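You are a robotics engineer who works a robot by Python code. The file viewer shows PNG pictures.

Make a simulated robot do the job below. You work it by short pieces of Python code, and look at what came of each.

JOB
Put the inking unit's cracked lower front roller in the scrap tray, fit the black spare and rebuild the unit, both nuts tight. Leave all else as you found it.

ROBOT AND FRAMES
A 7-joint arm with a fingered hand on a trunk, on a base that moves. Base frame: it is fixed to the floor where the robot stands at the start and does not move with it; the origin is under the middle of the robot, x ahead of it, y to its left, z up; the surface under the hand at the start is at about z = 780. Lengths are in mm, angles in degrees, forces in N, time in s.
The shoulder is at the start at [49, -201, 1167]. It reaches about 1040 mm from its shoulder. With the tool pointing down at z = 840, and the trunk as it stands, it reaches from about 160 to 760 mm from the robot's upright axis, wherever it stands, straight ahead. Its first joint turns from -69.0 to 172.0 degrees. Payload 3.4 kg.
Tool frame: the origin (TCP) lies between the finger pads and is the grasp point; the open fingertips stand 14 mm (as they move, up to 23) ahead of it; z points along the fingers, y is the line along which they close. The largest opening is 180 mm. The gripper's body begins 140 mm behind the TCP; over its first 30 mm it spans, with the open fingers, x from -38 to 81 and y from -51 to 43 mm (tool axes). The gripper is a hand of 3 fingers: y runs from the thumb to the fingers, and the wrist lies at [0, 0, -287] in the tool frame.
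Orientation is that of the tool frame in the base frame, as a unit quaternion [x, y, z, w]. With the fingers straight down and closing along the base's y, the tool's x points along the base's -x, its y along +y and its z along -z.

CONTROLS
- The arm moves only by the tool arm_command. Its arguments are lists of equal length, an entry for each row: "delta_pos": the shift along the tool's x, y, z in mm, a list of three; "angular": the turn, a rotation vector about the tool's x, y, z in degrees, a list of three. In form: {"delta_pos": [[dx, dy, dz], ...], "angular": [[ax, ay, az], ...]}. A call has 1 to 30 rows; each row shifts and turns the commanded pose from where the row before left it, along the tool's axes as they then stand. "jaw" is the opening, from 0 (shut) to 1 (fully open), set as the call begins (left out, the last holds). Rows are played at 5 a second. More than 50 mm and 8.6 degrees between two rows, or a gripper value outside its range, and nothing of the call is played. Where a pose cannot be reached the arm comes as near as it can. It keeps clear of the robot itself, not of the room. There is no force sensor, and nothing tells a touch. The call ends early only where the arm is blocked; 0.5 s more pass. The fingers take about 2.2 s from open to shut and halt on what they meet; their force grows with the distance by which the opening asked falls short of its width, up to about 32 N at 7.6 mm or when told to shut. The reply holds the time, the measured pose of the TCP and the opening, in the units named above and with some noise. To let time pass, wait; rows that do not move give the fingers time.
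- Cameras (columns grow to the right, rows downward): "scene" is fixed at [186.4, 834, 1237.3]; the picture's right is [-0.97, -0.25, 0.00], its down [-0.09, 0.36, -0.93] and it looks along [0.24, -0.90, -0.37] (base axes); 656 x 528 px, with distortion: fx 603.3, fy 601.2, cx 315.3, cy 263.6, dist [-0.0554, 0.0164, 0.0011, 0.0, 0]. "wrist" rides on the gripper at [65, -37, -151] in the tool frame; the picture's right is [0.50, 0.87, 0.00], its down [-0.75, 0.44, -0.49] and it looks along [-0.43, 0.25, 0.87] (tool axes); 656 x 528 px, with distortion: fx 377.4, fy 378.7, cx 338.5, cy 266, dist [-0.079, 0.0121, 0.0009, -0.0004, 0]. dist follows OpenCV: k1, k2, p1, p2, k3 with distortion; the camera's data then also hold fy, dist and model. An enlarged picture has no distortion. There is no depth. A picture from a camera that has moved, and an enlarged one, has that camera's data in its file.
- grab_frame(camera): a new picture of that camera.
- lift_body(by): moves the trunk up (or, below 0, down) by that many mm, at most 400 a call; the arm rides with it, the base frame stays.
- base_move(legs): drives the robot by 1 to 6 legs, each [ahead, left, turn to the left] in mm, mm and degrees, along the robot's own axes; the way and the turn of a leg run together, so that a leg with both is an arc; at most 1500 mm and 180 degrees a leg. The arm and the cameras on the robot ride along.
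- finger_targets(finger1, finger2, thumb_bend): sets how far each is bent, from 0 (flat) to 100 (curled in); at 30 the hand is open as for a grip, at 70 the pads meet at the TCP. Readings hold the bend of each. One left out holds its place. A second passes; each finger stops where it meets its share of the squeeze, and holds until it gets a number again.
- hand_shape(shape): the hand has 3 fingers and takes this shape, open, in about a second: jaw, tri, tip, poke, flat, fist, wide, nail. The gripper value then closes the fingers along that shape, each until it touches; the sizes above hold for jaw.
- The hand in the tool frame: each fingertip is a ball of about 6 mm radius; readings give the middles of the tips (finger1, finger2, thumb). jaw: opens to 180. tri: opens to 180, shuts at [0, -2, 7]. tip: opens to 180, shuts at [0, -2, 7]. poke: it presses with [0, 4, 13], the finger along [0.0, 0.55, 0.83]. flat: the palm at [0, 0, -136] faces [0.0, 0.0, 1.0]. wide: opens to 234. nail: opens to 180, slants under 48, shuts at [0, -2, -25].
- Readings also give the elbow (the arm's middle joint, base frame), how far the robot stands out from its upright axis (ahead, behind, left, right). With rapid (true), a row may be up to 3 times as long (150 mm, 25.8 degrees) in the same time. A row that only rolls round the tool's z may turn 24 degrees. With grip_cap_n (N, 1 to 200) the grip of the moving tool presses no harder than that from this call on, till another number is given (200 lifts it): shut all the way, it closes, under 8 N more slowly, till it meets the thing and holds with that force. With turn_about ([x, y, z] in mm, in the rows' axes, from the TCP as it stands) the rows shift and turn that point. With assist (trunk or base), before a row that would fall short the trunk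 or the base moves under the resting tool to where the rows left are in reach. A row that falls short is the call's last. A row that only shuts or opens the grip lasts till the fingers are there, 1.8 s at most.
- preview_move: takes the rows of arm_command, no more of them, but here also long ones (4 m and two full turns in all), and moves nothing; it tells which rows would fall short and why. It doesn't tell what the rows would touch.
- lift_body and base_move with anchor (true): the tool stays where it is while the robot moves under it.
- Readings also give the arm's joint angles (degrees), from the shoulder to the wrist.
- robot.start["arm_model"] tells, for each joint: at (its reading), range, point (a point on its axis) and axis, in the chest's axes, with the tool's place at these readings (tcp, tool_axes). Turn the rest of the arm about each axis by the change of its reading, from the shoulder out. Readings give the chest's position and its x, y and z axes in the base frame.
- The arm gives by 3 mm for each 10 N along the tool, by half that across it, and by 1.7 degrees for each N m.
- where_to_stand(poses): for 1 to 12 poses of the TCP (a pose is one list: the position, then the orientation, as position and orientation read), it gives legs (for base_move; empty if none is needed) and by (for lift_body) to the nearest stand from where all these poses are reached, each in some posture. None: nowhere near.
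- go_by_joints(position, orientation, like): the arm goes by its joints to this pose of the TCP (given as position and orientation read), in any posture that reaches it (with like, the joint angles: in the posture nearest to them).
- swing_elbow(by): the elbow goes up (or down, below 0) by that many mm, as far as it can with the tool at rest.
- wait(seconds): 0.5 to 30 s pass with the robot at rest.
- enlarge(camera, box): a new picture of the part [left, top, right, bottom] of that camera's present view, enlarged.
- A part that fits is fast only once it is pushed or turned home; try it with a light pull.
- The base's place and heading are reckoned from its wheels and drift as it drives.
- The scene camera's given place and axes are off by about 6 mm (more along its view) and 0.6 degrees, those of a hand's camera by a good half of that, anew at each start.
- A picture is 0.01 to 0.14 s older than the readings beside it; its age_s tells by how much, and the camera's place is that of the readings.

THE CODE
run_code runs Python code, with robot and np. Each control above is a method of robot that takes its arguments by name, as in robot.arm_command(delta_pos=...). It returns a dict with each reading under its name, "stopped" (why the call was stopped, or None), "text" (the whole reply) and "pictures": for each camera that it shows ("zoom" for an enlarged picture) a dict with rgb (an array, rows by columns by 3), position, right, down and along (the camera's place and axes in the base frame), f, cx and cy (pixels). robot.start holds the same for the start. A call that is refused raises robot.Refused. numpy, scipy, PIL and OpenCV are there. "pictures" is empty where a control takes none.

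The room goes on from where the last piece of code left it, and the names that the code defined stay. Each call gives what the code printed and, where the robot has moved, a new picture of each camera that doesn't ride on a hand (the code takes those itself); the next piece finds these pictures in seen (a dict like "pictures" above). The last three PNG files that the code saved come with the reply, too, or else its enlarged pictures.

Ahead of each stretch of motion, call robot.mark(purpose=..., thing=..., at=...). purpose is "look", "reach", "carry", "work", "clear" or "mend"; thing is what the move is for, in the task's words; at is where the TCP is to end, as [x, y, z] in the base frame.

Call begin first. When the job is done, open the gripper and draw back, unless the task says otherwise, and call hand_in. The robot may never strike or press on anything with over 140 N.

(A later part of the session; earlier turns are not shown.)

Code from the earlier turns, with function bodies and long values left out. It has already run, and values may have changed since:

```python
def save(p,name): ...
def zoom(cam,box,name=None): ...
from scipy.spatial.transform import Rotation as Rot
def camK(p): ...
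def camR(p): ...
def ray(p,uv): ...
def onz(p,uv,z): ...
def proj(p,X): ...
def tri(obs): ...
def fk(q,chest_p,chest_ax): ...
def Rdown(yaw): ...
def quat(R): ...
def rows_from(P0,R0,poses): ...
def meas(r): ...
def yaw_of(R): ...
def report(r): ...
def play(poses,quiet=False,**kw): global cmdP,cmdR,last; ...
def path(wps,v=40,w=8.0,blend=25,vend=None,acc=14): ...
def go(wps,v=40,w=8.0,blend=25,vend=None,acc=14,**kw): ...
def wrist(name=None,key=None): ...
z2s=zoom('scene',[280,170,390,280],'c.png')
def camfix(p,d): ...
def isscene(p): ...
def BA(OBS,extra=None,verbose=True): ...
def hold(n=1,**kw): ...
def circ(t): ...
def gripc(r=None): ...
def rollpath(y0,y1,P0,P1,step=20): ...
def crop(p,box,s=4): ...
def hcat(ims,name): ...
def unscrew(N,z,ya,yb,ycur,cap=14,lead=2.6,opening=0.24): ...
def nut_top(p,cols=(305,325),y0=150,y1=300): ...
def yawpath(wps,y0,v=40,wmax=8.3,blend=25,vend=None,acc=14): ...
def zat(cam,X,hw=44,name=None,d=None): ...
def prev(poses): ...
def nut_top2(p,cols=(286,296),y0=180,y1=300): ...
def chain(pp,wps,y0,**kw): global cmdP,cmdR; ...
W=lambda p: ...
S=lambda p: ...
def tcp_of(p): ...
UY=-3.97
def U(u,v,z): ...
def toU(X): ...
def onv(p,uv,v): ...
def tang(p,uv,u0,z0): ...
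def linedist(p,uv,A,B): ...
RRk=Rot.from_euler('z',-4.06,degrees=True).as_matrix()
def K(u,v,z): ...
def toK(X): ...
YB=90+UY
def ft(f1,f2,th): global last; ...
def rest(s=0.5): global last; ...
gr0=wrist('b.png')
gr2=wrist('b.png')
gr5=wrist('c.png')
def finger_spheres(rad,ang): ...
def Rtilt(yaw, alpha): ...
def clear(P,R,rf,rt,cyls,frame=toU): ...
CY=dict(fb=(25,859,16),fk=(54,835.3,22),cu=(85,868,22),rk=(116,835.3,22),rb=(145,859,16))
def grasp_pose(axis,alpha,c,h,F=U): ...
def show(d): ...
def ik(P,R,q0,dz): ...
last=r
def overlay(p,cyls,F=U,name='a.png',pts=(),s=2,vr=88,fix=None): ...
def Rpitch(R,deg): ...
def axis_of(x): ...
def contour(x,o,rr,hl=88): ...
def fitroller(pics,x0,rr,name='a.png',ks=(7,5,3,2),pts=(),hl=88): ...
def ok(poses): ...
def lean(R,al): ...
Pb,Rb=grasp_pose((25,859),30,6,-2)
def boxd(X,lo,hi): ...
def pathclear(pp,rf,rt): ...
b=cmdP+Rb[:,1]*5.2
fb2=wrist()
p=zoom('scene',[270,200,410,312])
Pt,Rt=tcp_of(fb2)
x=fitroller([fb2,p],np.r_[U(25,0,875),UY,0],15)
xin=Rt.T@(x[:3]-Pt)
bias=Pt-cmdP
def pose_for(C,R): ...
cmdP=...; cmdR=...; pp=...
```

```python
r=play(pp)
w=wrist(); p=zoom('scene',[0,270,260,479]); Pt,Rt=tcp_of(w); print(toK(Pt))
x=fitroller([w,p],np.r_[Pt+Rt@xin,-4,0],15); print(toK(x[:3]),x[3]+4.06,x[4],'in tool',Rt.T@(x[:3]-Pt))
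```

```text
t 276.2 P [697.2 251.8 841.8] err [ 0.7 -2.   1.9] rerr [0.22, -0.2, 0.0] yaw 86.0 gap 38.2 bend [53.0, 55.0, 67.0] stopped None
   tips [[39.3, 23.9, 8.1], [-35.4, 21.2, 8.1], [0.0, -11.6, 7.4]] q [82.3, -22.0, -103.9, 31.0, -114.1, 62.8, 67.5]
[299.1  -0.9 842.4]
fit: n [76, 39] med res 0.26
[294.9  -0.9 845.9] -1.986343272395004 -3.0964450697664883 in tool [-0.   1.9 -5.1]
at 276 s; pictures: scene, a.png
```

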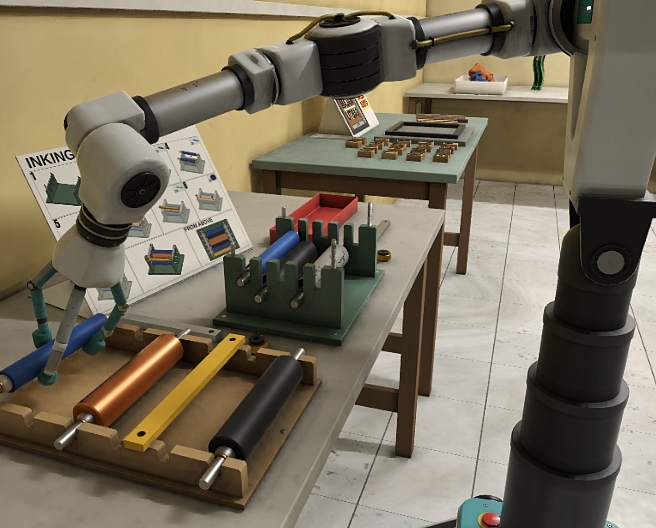

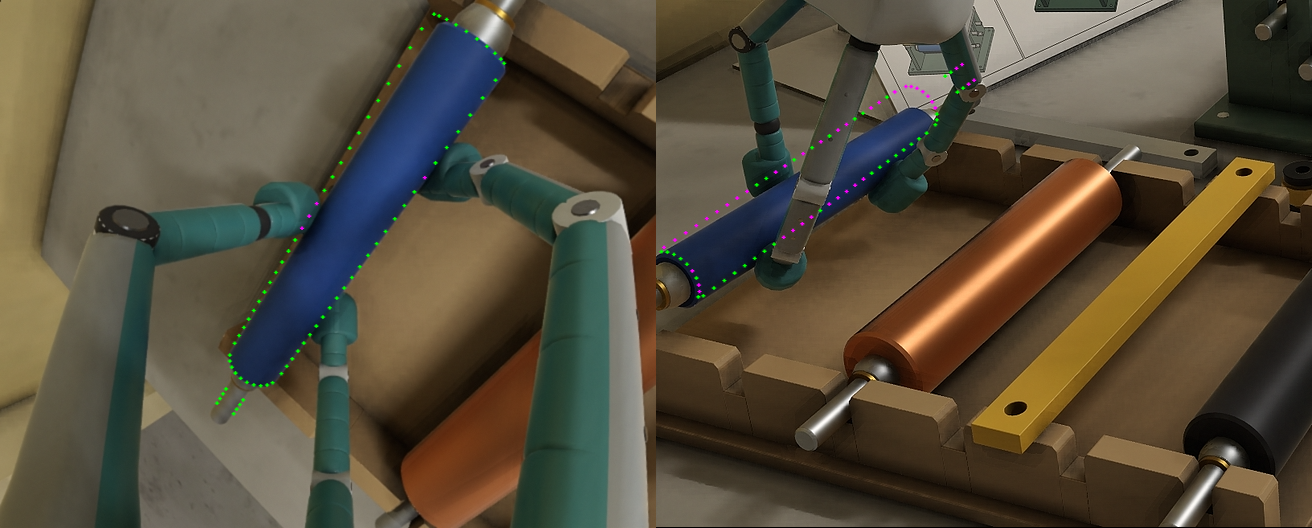

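```python
x=fitroller([w,p],np.r_[Pt+Rt@np.array([0,6,0]),-5.5,0],15,ks=(6,4,3,2)); print(toK(x[:3]),x[3]+4.06,x[4],'in tool',Rt.T@(x[:3]-Pt))
overlay(w,[],pts=[K(u,v,824.5) for u in (249.5,290.5,309.5,230.5) for v in (-102.5,-116.5,102.5,116.5)],name='b.png')
```

```text
fit: n [66, 53] med res 0.14
[295.9  -2.8 837.2] -1.535596415983183 1.3747304738632238 in tool [1.9 5.3 2.8]
at 276 s; pictures: a.png, b.png
```

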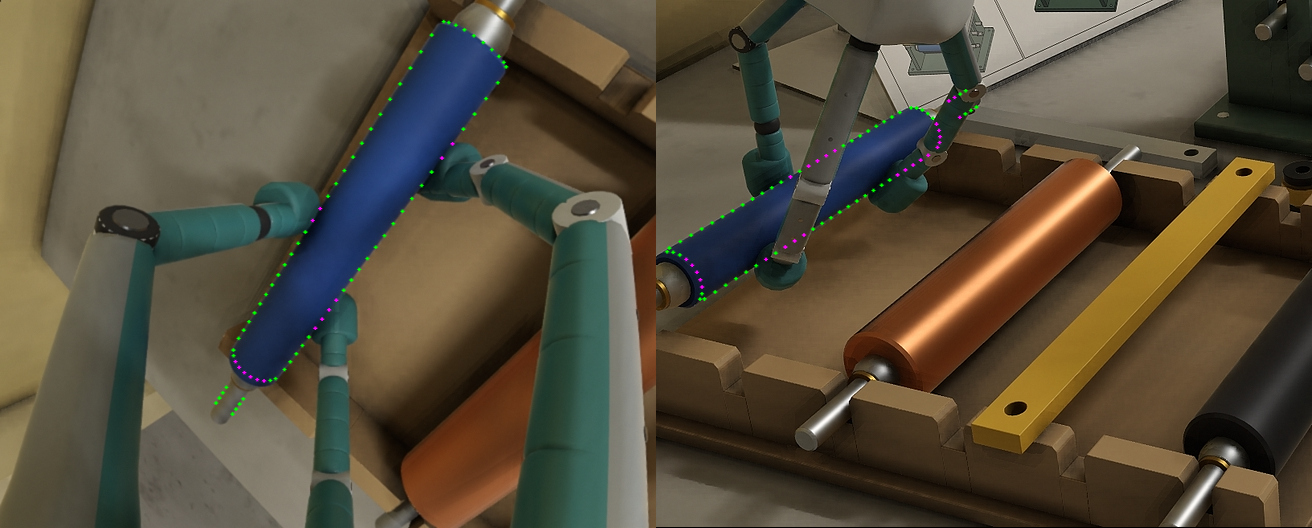

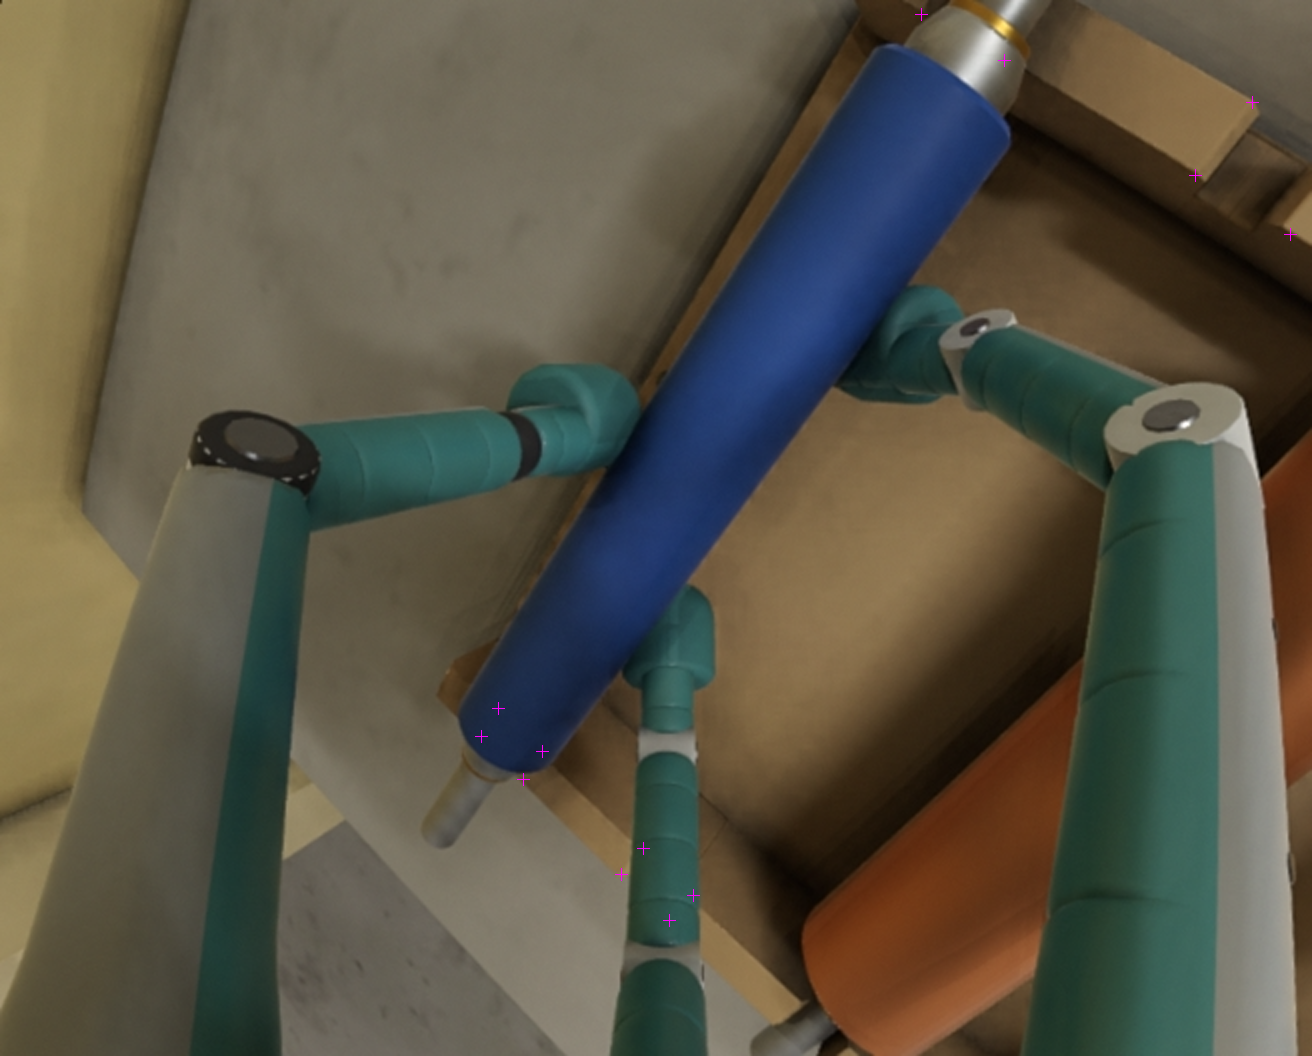

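```python
def corrected(x,Ctarget,yawt,extra_lean=0):
    """commanded pose that brings the fitted roller x to the target"""
    a=axis_of(x);at=axis_of([0,0,0,yawt,0]);Q=Rot.from_rotvec(np.cross(a,at)).as_matrix()
    Q=lean(Q,extra_lean)
    return np.array(Ctarget)+Q@(cmdP-x[:3]),Q@cmdR
for el in (0,1.5,3,4.5):
    Pg,Rg=corrected(x,K(299.7,-0.3,817),-4.06,el)
    pp=[(Pg+[0,0,d],Rg) for d in (18,15,11,7,3.5,1,0,0)]
    if ok(pp): break
print(el)
r=play(pp[:2]+pp[1:2])
w=wrist(); p=zoom('scene',[0,270,260,479]); Pt,Rt=tcp_of(w)
x=fitroller([w,p],np.r_[Pt+Rt@np.array([1.5,5.5,2.8]),-4,0],15,ks=(5,4,3,2)); print(toK(x[:3]),x[3]+4.06,x[4],'in tool',Rt.T@(x[:3]-Pt))
```

```text
0
t 277.3 P [701.3 254.9 835.2] err [ 0.9 -1.3  0.6] rerr [0.35, -0.06, -0.02] yaw 87.5 gap 38.2 bend [53.0, 55.0, 67.0] stopped None
   tips [[39.3, 23.9, 8.1], [-35.4, 21.2, 8.1], [0.0, -11.6, 7.4]] q [78.2, -23.0, -92.2, 27.8, -126.1, 65.2, 62.3]
fit: n [67, 52] med res 0.11
[299.2   0.1 831.5] -0.11546306035048381 0.2151708165638122 in tool [2.1 5.7 3.7]
at 277 s; pictures: scene, a.png
```

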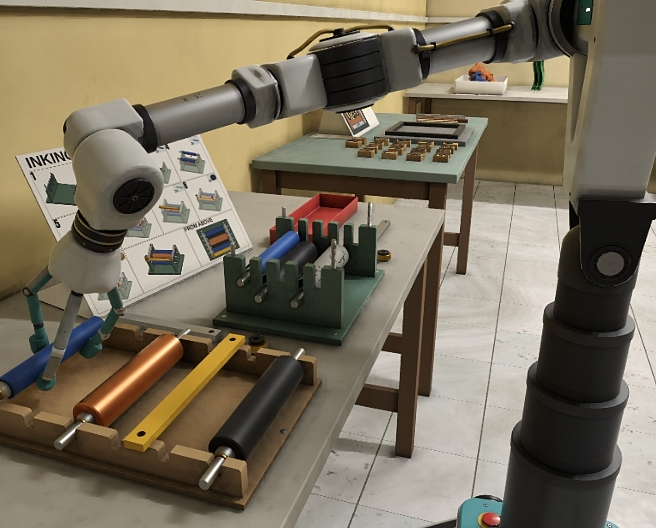

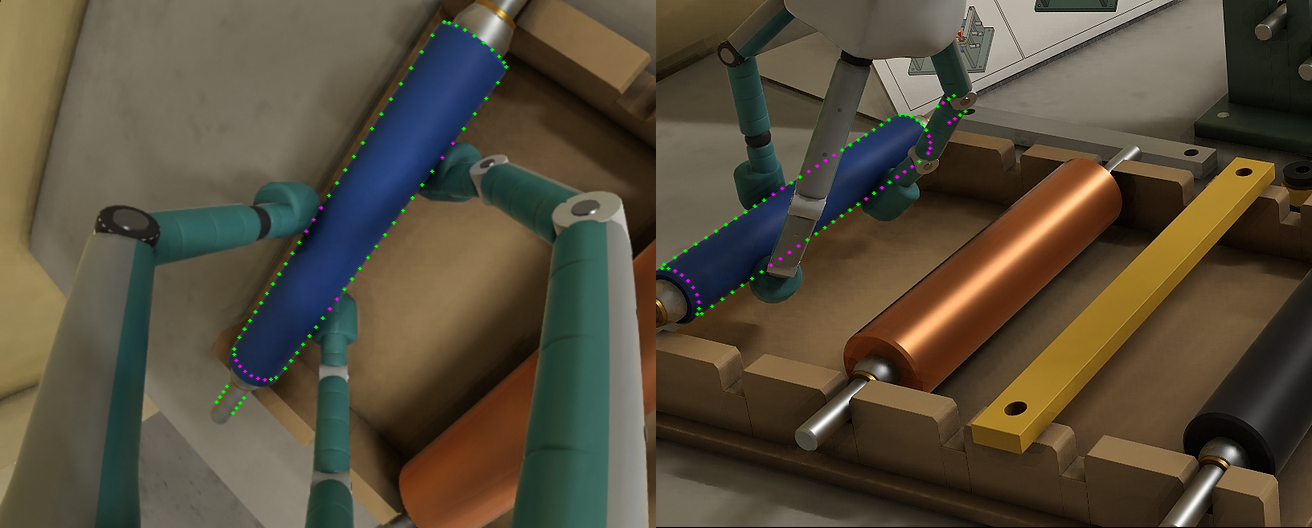

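```python
pp=[(Pg+[0,0,d],Rg) for d in (11,7,3.5,1,-0.5,-0.5)];assert ok(pp)
r=play(pp)
w=wrist(); p=zoom('scene',[0,270,260,479]); Pt,Rt=tcp_of(w)
x=fitroller([w,p],np.r_[K(300,0,817),-4,0],15,ks=(4,3,2)); print(toK(x[:3]),x[3]+4.06,x[4],'in tool',Rt.T@(x[:3]-Pt))
```

```text
t 279.0 P [702.3 253.2 822.2] err [ 1.9 -3.   3.1] rerr [0.33, -0.31, -0.27] yaw 87.3 gap 37.4 bend [53.0, 56.0, 68.0] stopped None
   tips [[38.3, 22.9, 7.8], [-33.0, 20.0, 7.2], [-0.2, -13.3, 8.3]] q [69.8, -23.3, -67.8, 28.7, -152.2, 69.2, 57.4]
fit: n [62, 31] med res 0.26
[302.8  -0.3 816.1] -0.24432387290315294 -0.12929724750390964 in tool [2.3 5.4 5.9]
at 279 s; pictures: scene, a.png
```

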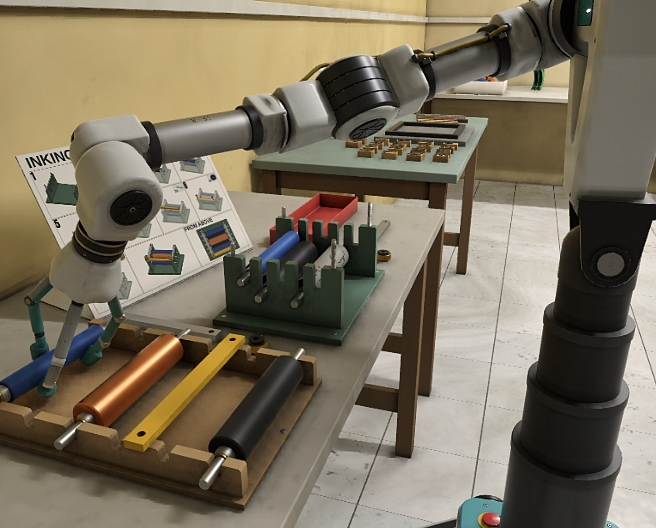

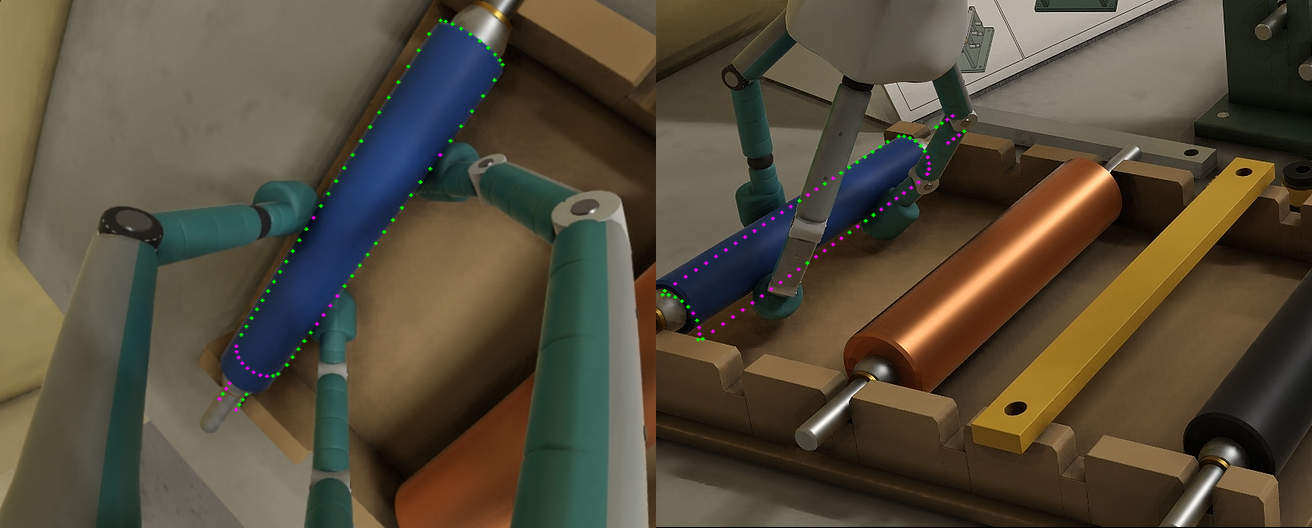

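```python
x=fitroller([w,p],np.r_[K(303,0,822),-5,3],15,ks=(6,4,3,2)); print(toK(x[:3]),x[3]+4.06,x[4],'in tool',Rt.T@(x[:3]-Pt))
print([toK(x[:3]+axis_of(x)*v) for v in (-110,110)])
zz=zoom('wrist',[160,320,320,448],'b.png'); zz2=zoom('scene',[0,360,80,424],'c.png')
```

```text
fit: n [66, 58] med res 0.19
[302.2   0.3 820.2] -0.2634498133225218 2.6782410569574493 in tool [1.8 3.8 2. ]
[array([ 301.6, -109.6,  815.1]), array([302.7, 110.2, 825.4])]
at 279 s; pictures: a.png, b.png, c.png
```

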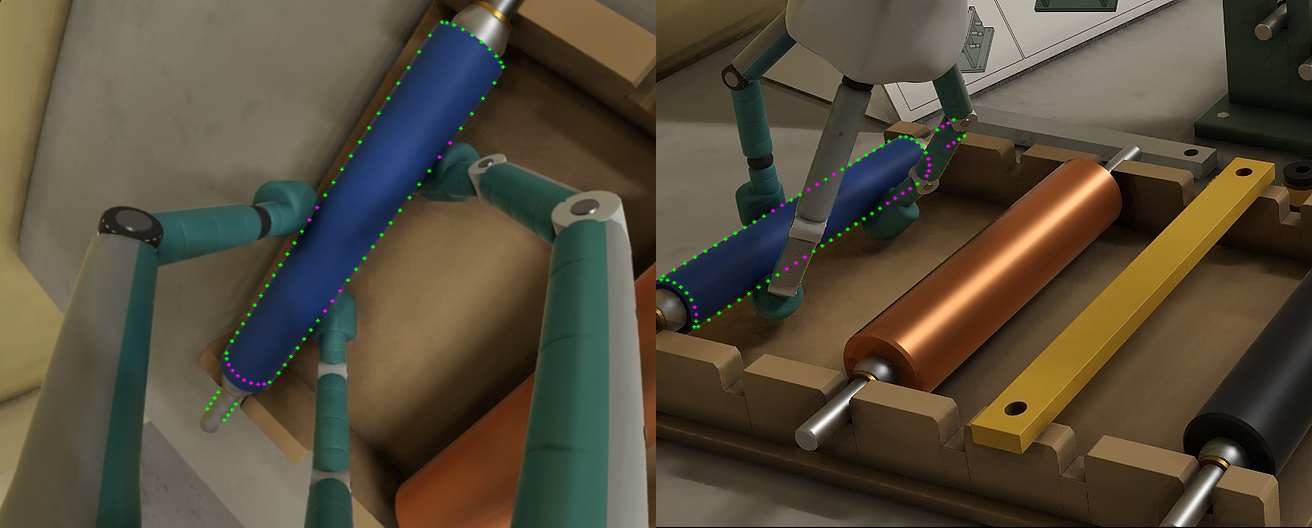

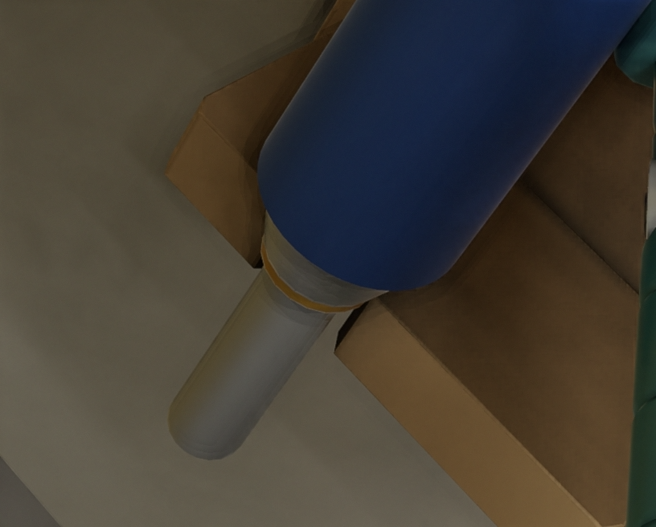

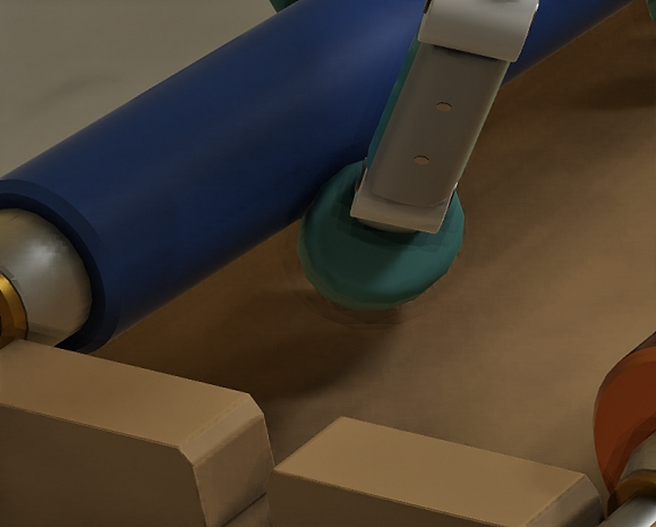

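```python
b=cmdP+RRk@np.array([-2.8,0,0]);R2=Rpitch(cmdR,-1.2)
pp=[(b+[0,0,0.8],R2),(b,R2),(b,R2)];assert ok(pp)
r=play(pp)
w=wrist(); p=zoom('scene',[0,270,260,479]); Pt,Rt=tcp_of(w)
x=fitroller([w,p],np.r_[K(300.5,0,817),-4,0.8],15,ks=(6,4,3,2)); print([toK(x[:3]+axis_of(x)*v) for v in (-110,110)],'in tool',Rt.T@(x[:3]-Pt))
```

```text
t 280.2 P [701.  254.5 820.4] err [ 3.4 -1.9  1.3] rerr [0.93, -0.38, 0.08] yaw 87.6 gap 37.6 bend [53.0, 56.0, 67.0] stopped None
   tips [[38.3, 22.1, 7.6], [-32.9, 19.0, 7.9], [-0.6, -15.4, 8.1]] q [69.7, -23.2, -68.4, 29.2, -152.2, 69.5, 57.3]
fit: n [66, 55] med res 0.19
[array([ 301.4, -109.8,  815.4]), array([303.1, 110.1, 824. ])] in tool [1.4 1.6 1.6]
at 280 s; pictures: scene, a.png
```

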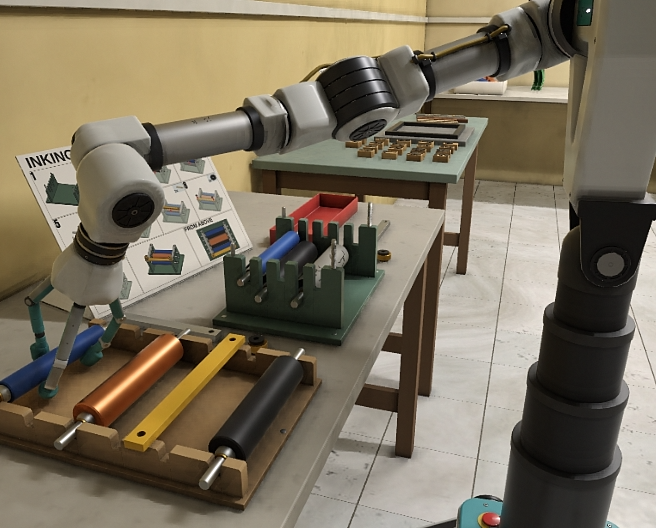

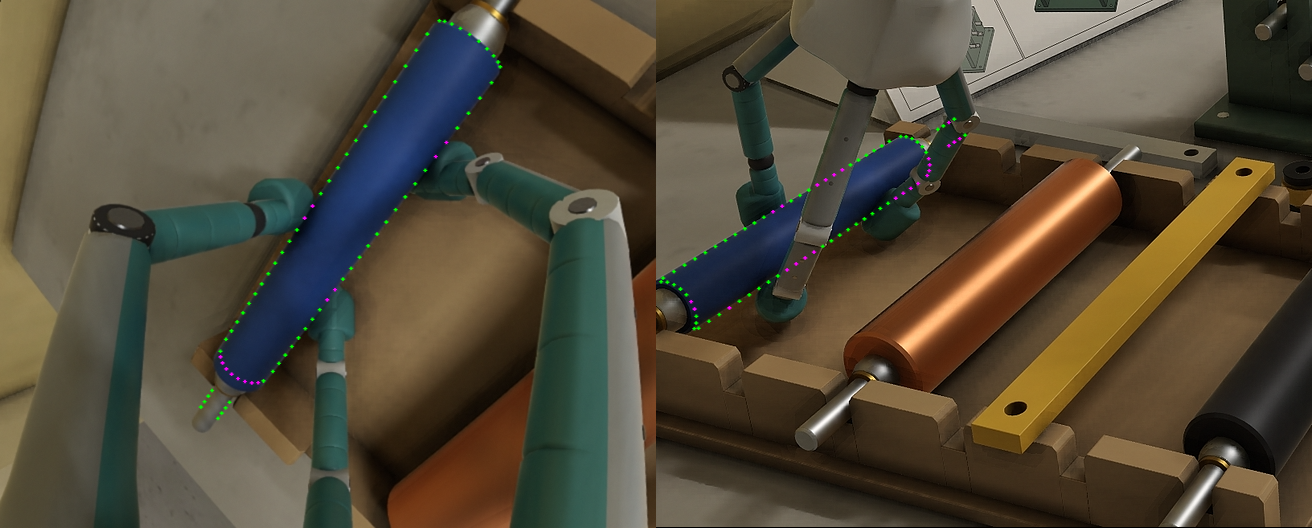

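```python
b=cmdP+RRk@np.array([0,-2.7,0])
pp=[(b,cmdR)]*3;assert ok(pp)
r=play(pp)
w=wrist(); p=zoom('scene',[0,270,260,479]); Pt,Rt=tcp_of(w)
x=fitroller([w,p],np.r_[K(301,0,817),-4,0.8],15,ks=(6,4,3,2)); print([toK(x[:3]+axis_of(x)*v) for v in (-110,110)],'in tool',Rt.T@(x[:3]-Pt))
zz=zoom('wrist',[160,320,320,448]); zz2=zoom('wrist',[400,0,560,128]); hcat([crop(q,(0,0,656,527),1) for q in (zz,zz2)],'b.png')
```

```text
t 281.4 P [700.9 252.  821.1] err [ 3.5 -1.7  2. ] rerr [1.13, -0.39, -0.04] yaw 87.5 gap 37.0 bend [53.0, 56.0, 68.0] stopped None
   tips [[38.4, 22.9, 8.3], [-32.9, 19.0, 7.9], [-0.1, -13.0, 8.1]] q [70.2, -22.8, -70.6, 29.3, -150.1, 69.1, 58.0]
fit: n [66, 59] med res 0.21
[array([ 301.1, -111.1,  814.9]), array([300.8, 108.7, 823.2])] in tool [1.2 3.4 1.5]
at 281 s; pictures: scene, a.png, b.png
```

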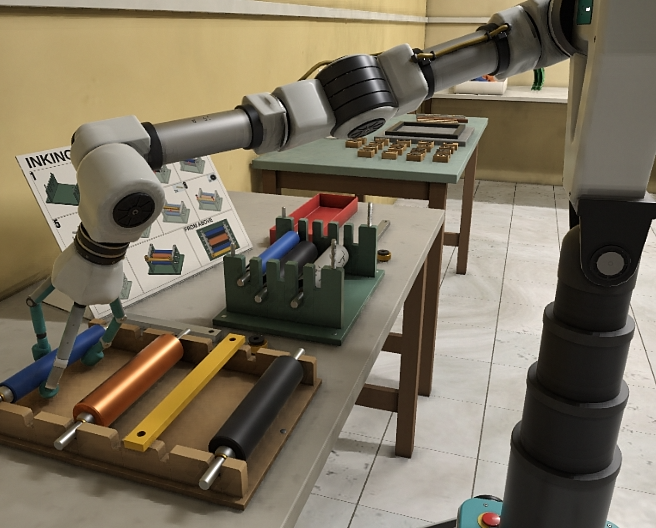

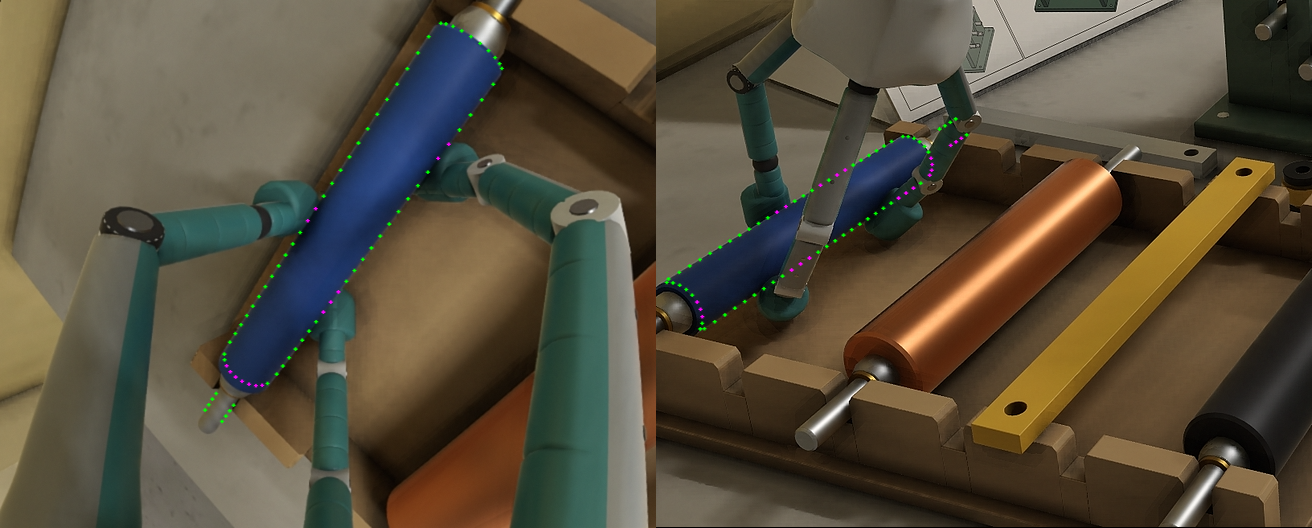

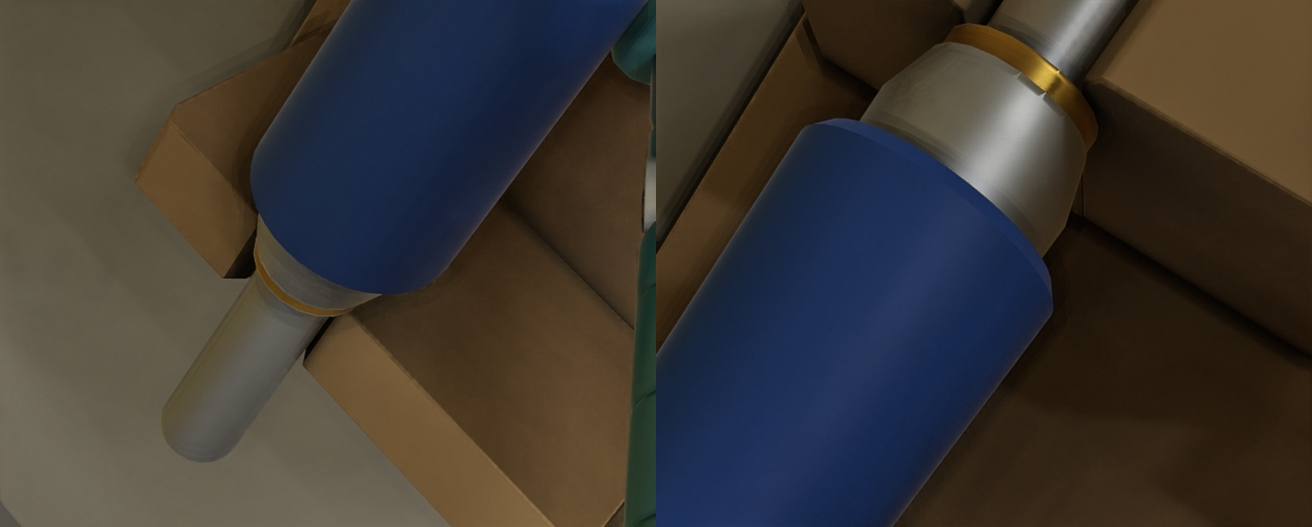

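```python
FB_rack=(cmdP.copy(),cmdR.copy())
robot.mark(purpose='clear',thing='front blue roller',at=(cmdP-cmdR[:,2]*60).tolist())
zt_=cmdR[:,2]
pp=[(cmdP+[0,0,1],cmdR)]*2+[(cmdP+[0,0,2]-zt_*d,cmdR) for d in (1,3,8,18,34)];assert ok(pp)
r=play(pp,jaw=0.66)
w=wrist(); p=zoom('scene',[0,270,260,479]); Pt,Rt=tcp_of(w)
x=fitroller([w,p],np.r_[K(300.5,0,816),-4,0],15,ks=(5,4,3,2)); print([toK(x[:3]+axis_of(x)*v) for v in (-110,110)]); xfb_rack=x.copy()
CY3={k:v for k,v in CY.items() if k not in('cu','fb')}
for c,h,al in ((2,-3,37),(2,-4,40),(-2,-3,37)):
    P,R=grasp_pose((54,835.3),al,c,h)
    for rf,rt in ((2*(c+26.5),26.5-c),(72,72),(72,58),(72,46),(72,36)): print('fk',c,h,al,rf,rt,show(clear(P,R,rf,rt,CY3)))
```

```text
t 284.2 P [682.  253.8 851.4] err [ 1.5 -1.9  0.9] rerr [0.77, -0.29, 0.37] yaw 87.9 gap 118.3 bend [43.0, 44.0, 44.0] stopped None
   tips [[57.4, 32.6, 7.0], [-57.3, 32.9, 6.4], [-0.2, -64.2, 7.5]] q [73.0, -18.8, -76.2, 40.2, -144.1, 75.3, 62.7]
fit: n [72, 65] med res 0.20
[array([ 303.3, -112. ,  812.7]), array([304.1, 108. , 812.4])]
fk 2 -3 37 57.0 24.5 {'f-fk': -4.2, 'f-low': 802.8, 't-fk': -1.3, 't-rk': 1.9, 't-low': 841.9}
fk 2 -3 37 72 72 {'f-fk': 3.2, 'f-low': 799.4, 't-rb': 9.0, 't-low': 871.4}
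fk 2 -3 37 72 58 {'f-fk': 3.2, 'f-low': 799.4, 't-rk': 7.7, 't-rb': 11.4, 't-low': 863.0}
fk 2 -3 37 72 46 {'f-fk': 3.2, 'f-low': 799.4, 't-rk': 1.9, 't-low': 855.8}
fk 2 -3 37 72 36 {'f-fk': 3.2, 'f-low': 799.4, 't-fk': 10.1, 't-rk': -0.5, 't-low': 849.8}
fk 2 -4 40 57.0 24.5 {'f-fk': -4.1, 'f-low': 800.9, 't-fk': -1.2, 't-rk': 2.4, 't-low': 843.0}
fk 2 -4 40 72 72 {'f-fk': 3.3, 'f-low': 797.0, 't-low': 873.8}
fk 2 -4 40 72 58 {'f-fk': 3.3, 'f-low': 797.0, 't-rk': 9.9, 't-low': 864.8}
fk 2 -4 40 72 46 {'f-fk': 3.3, 'f-low': 797.0, 't-rk': 4.0, 't-low': 857.1}
fk 2 -4 40 72 36 {'f-fk': 3.3, 'f-low': 797.0, 't-fk': 10.2, 't-rk': 1.0, 't-low': 850.7}
fk -2 -3 37 49.0 28.5 {'f-fk': -4.3, 'f-low': 802.3, 't-fk': -1.3, 't-rk': 2.0, 't-low': 842.4}
fk -2 -3 37 72 72 {'f-fk': 7.2, 'f-low': 797.0, 't-rb': 9.4, 't-low': 869.0}
fk -2 -3 37 72 58 {'f-fk': 7.2, 'f-low': 797.0, 't-rk': 6.2, 't-low': 860.6}
fk -2 -3 37 72 46 {'f-fk': 7.2, 'f-low': 797.0, 't-rk': 0.9, 't-low': 853.4}
fk -2 -3 37 72 36 {'f-fk': 7.2, 'f-low': 797.0, 't-fk': 6.1, 't-rk': 0.0, 't-low': 847.4}
at 284 s; pictures: scene, a.png
```

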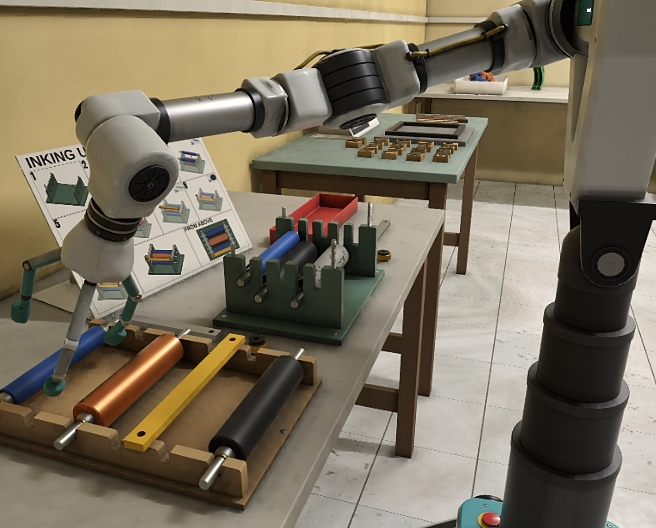

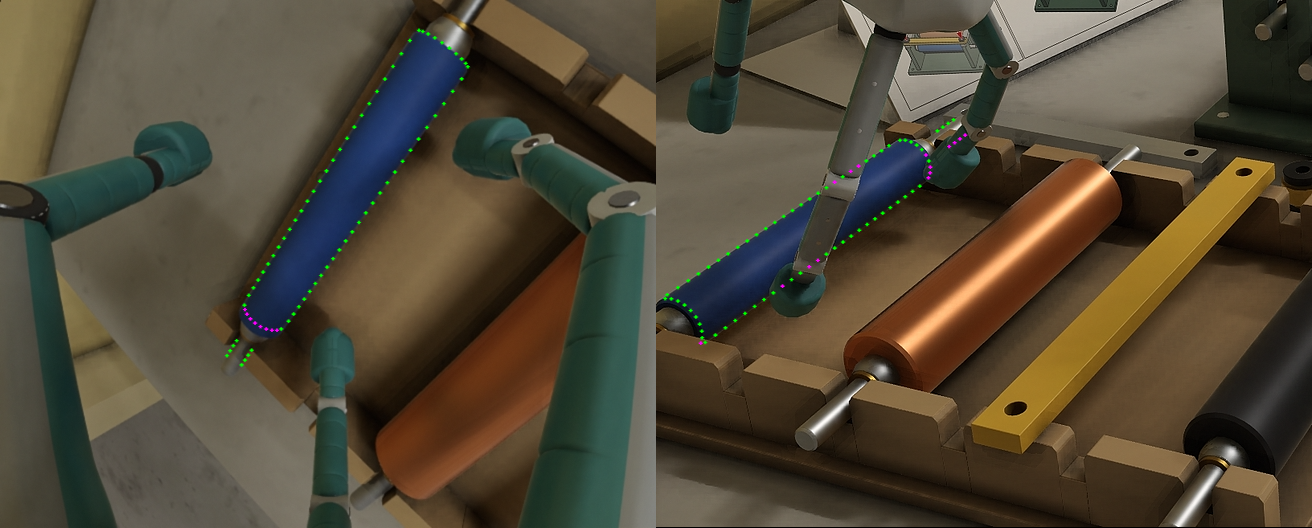

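```python
for rr_,hl_ in ((14,88),(14.5,88),(14,87),(15,90)):
    x=fitroller([w,p],np.r_[K(301,0,815),-4,0],rr_,ks=(4,3,2),name=None,hl=hl_); print(rr_,hl_,[toK(x[:3]+axis_of(x)*v) for v in (-110,110)])
Pk,Rk=grasp_pose((54,835.3),39,0,-3);zk=Rk[:,2]
pp=path([(cmdP+[-40,-10,70],cmdR),(np.array([500,130,985.]),Rtilt(YB,25)),(U(30,25,985),Rtilt(YB,22)),(U(25,0,925),Rtilt(YB,28)),(Pk-zk*55,Rk),(Pk-zk*22,Rk)],v=45,w=7,vend=8,blend=22,acc=18);pp+=pp[-1:]
print(len(pp),ok(pp+[(Pk,Rk)]),pathclear(pp,72,72))
```

```text
fit: n [71, 72] med res 0.25
14 88 [array([ 301.5, -111.8,  814.5]), array([303.5, 108.2, 813.7])]
fit: n [72, 67] med res 0.15
14.5 88 [array([ 302.8, -111.9,  813.3]), array([303.6, 108.1, 812.9])]
fit: n [72, 70] med res 0.30
14 87 [array([ 301.1, -112.5,  815.5]), array([304.4, 107.4, 812.4])]
fit: n [80, 65] med res 0.22
15 90 [array([ 302.9, -109.7,  813. ]), array([303.4, 110.3, 813.1])]
19 True (np.float64(8.0), 'stud1', 12)
at 284 s; pictures: scene
```

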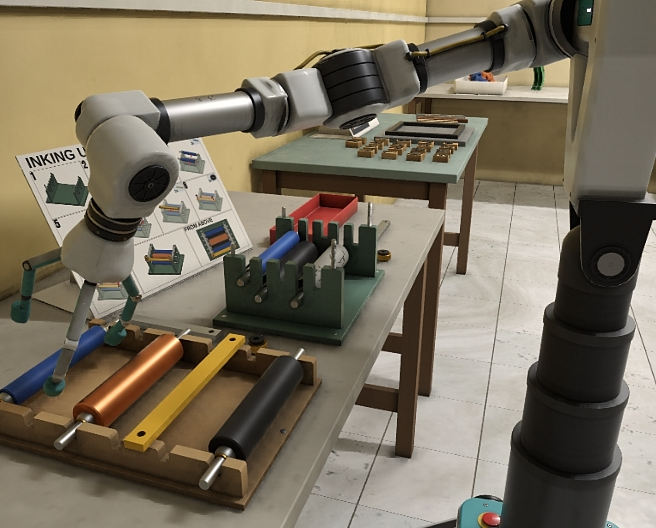

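```python
pp=path([(cmdP+[-40,-10,70],cmdR),(np.array([500,130,1000.]),Rtilt(YB,25)),(U(32,5,1000),Rtilt(YB,20)),(U(25,0,925),Rtilt(YB,28)),(Pk-zk*55,Rk),(Pk-zk*22,Rk)],v=45,w=7,vend=8,blend=22,acc=18);pp+=pp[-1:]
pc=pathclear(pp,72,72);print(pc);assert pc[0]>12 and ok(pp+[(Pk,Rk)])
robot.mark(purpose='reach',thing='cracked lower front roller',at=Pk.tolist())
r=play(pp,jaw=0.73)
w=wrist(); p=zoom('scene',[260,210,400,322]); Pt,Rt=tcp_of(w); print(toU(Pt),toU(cmdP))
x=fitroller([w,p],np.r_[U(54,0,835.3),UY,0],22); print(toU(x[:3]),x[3]-UY,x[4],'in tool',Rt.T@(x[:3]-Pt))
```

```text
(np.float64(19.4), 'plateL', 15)
t 289.4 P [ 409.8 -112.   848.9] err [ 3.7 -4.7 -6.6] rerr [0.85, -0.39, 0.06] yaw 86.1 gap 130.3 bend [41.0, 41.0, 41.0] stopped None
   tips [[62.3, 36.3, 6.7], [-61.9, 35.6, 7.7], [-0.3, -71.7, 6.7]] q [90.7, 32.6, -121.1, 139.8, -150.8, 90.0, 122.0]
[ 42.1  -3.7 850.6] [ 37.6   0.  855.5]
fit: n [75, 21] med res 0.11
[ 54.6   0.8 836.8] -0.2366325671665197 -0.14922602888301845 in tool [-4.3 -0.9 18.6]
at 289 s; pictures: scene, a.png
```

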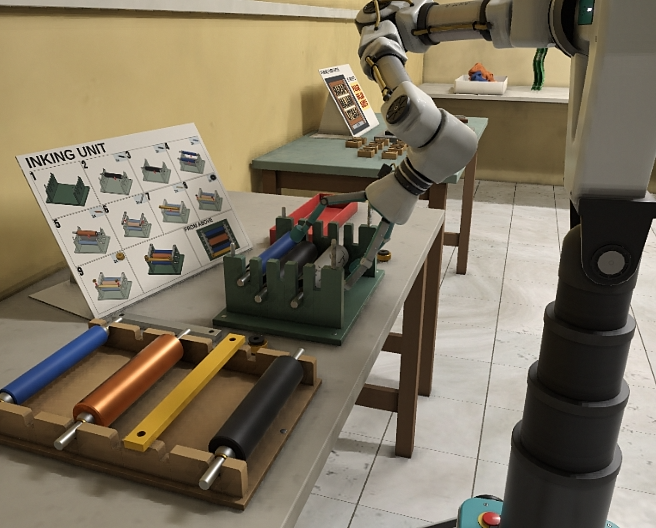

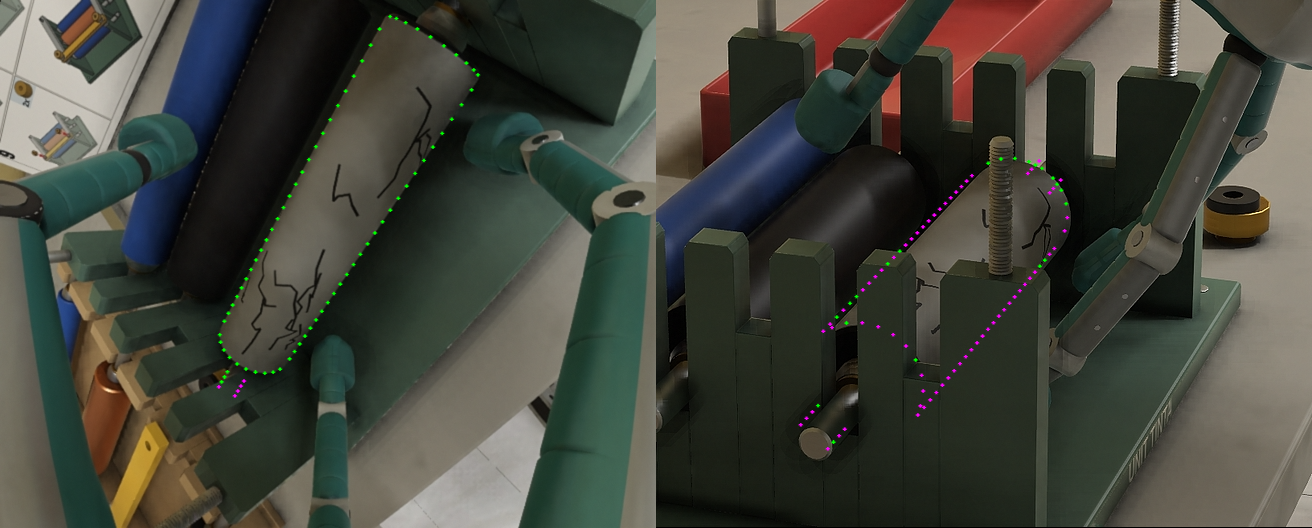

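```python
def rebase(*pics):
    global cmdP,cmdR
    L=[meas(last)]+[tcp_of(p) for p in pics]
    cmdP=np.mean([a for a,_ in L],0);cmdR=Rot.from_matrix([b for _,b in L]).mean().as_matrix()
rebase(w)
g=Pk+[0,0,0.3]
pp=[(g-zk*d,Rk) for d in (12,7,3,0,0)];assert ok(pp)
r=play(pp,grip_cap_n=200)
w=wrist();Pt,Rt=tcp_of(w);print('roller in tool',Rt.T@(U(54,0,835.3)-Pt))
r=ft(52.5,52.5,63); r=rest(1.0)
fk1=wrist('b.png'); FK_cmd=cmdP.copy(); Pt,Rt=tcp_of(fk1); print(toU(Pt),Rt.T@(U(54,0,835.3)-Pt));p=zoom('scene',[260,210,400,322],'a.png')
```

```text
t 290.6 P [ 418.  -106.7  839.6] err [-2.   1.6  0.9] rerr [0.2, -0.0, 0.0] yaw 86.0 gap 130.3 bend [41.0, 41.0, 41.0] stopped None
   tips [[62.3, 36.3, 6.7], [-61.9, 35.6, 7.7], [-0.3, -71.7, 6.7]] q [89.7, 31.8, -121.0, 137.0, -150.7, 88.8, 120.9]
roller in tool [2.6 0.2 6.1]
t 291.9 P [ 418.3 -107.   839.7] err [-1.7  1.3  1. ] rerr [0.2, -0.0, 0.0] yaw 86.0 gap 49.8 bend [52.0, 52.0, 63.0] stopped None
   tips [[40.4, 24.8, 7.2], [-40.2, 25.6, 7.8], [0.3, -26.1, 8.7]] q [89.8, 31.9, -121.0, 137.2, -150.8, 88.8, 120.9]
t 292.9 P [ 419.1 -107.7  837.7] err [-0.9  0.6 -1. ] rerr [0.2, -0.0, 0.0] yaw 86.0 gap 50.2 bend [52.0, 51.0, 61.0] stopped None
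   tips [[41.0, 25.3, 7.8], [-41.1, 24.9, 6.8], [0.2, -26.5, 7.1]] q [89.7, 31.8, -121.0, 137.0, -150.8, 88.8, 120.9]
[ 50.7   2.3 840.2] [2.3 0.5 5.9]
at 293 s; pictures: scene, b.png, a.png
```

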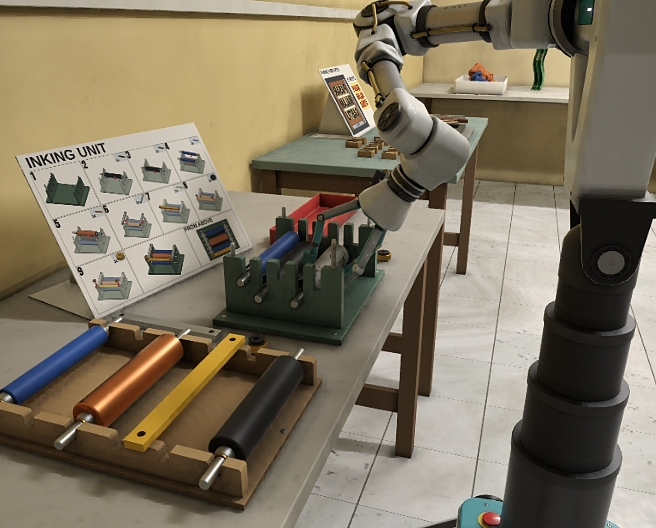

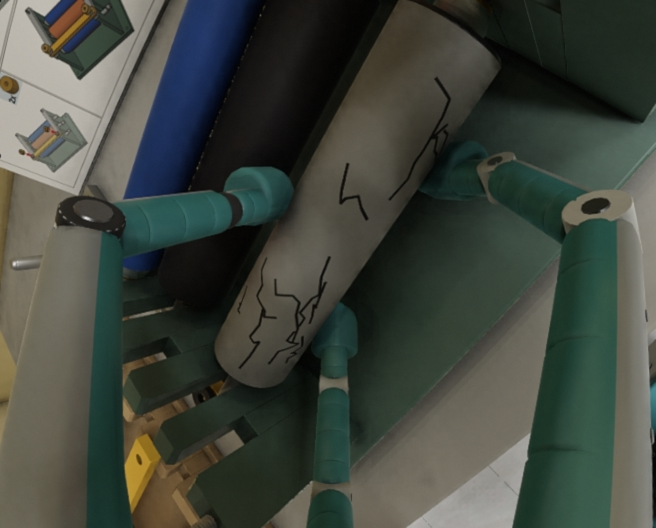

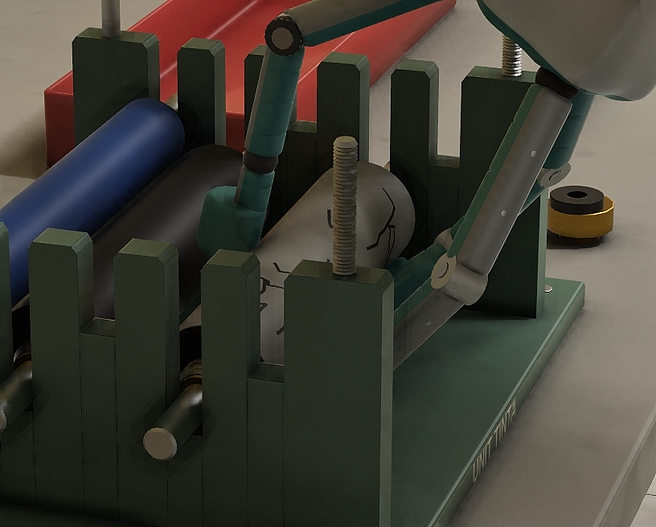

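```python
robot.mark(purpose='carry',thing='cracked lower front roller',at=[533,-500,812])
pp=[(FK_cmd+[0,0,d],Rk) for d in (3,7,12,18)];assert ok(pp)
r=play(pp)
w=wrist(); p=zoom('scene',[260,210,400,322]); Pt,Rt=tcp_of(w); print(toU(Pt))
x=fitroller([w,p],np.r_[U(54,0,852),UY,0],22); print(toU(x[:3]),x[3]-UY,x[4],'in tool',Rt.T@(x[:3]-Pt))
```

```text
t 294.2 P [ 418.  -107.5  855.9] err [-2.   0.8 -0.8] rerr [0.15, 0.15, 0.15] yaw 86.2 gap 50.2 bend [51.0, 52.0, 63.0] stopped None
   tips [[40.4, 25.5, 7.9], [-41.1, 25.3, 7.8], [0.4, -25.7, 9.8]] q [92.3, 32.2, -119.8, 138.8, -147.7, 89.3, 120.7]
[ 49.7   1.7 857.4]
fit: n [71, 47] med res 0.20
[ 54.9   1.  852.3] -0.2698208155786026 0.2883044323126116 in tool [ 0.7 -0.9  7.2]
at 294 s; pictures: scene, a.png
```

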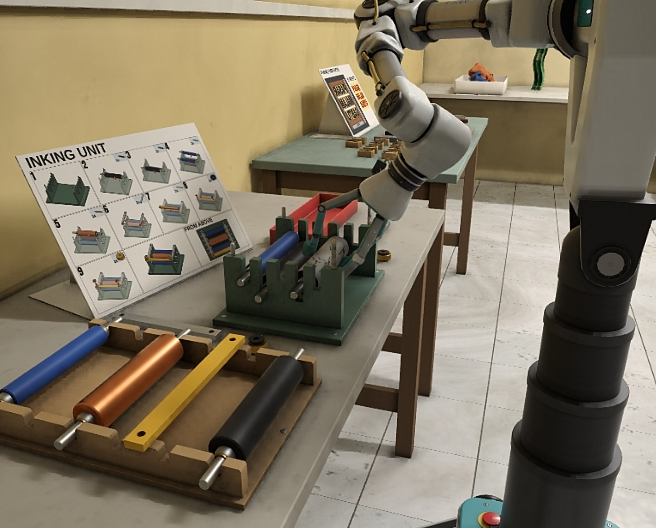

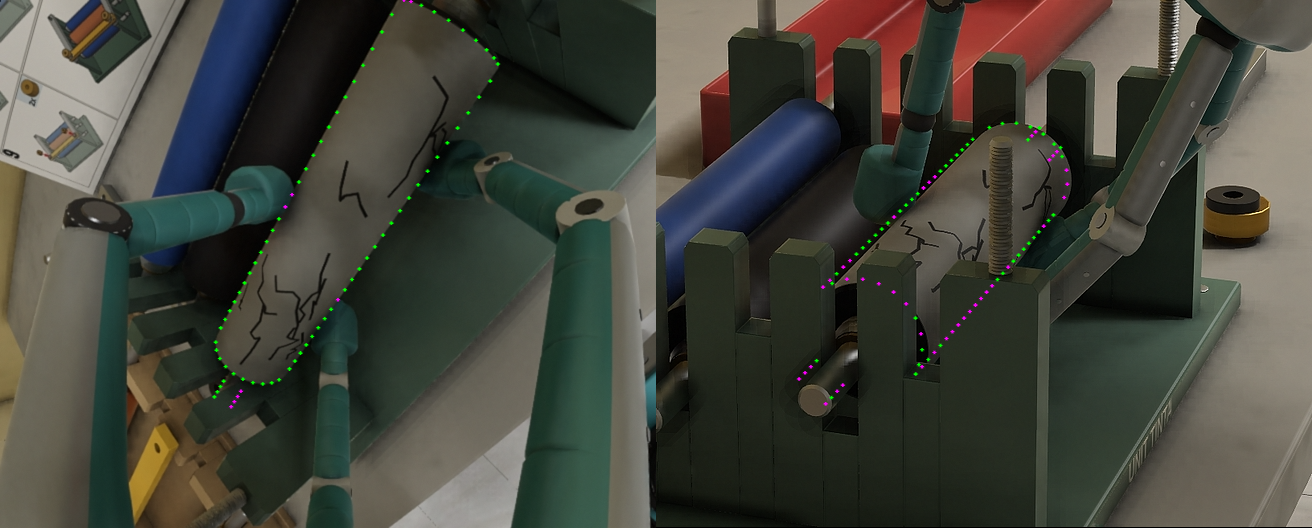

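```python
zt0=zoom('scene',[262,175,372,263],'a.png')
hcat([crop(gr2,(0,40,260,340),2),crop(gr0,(0,40,260,340),2),crop(gr5,(0,0,260,400),2)],'b.png')
save(z2s,'c.png')
```

```text
at 294 s; pictures: a.png, b.png, c.png
```

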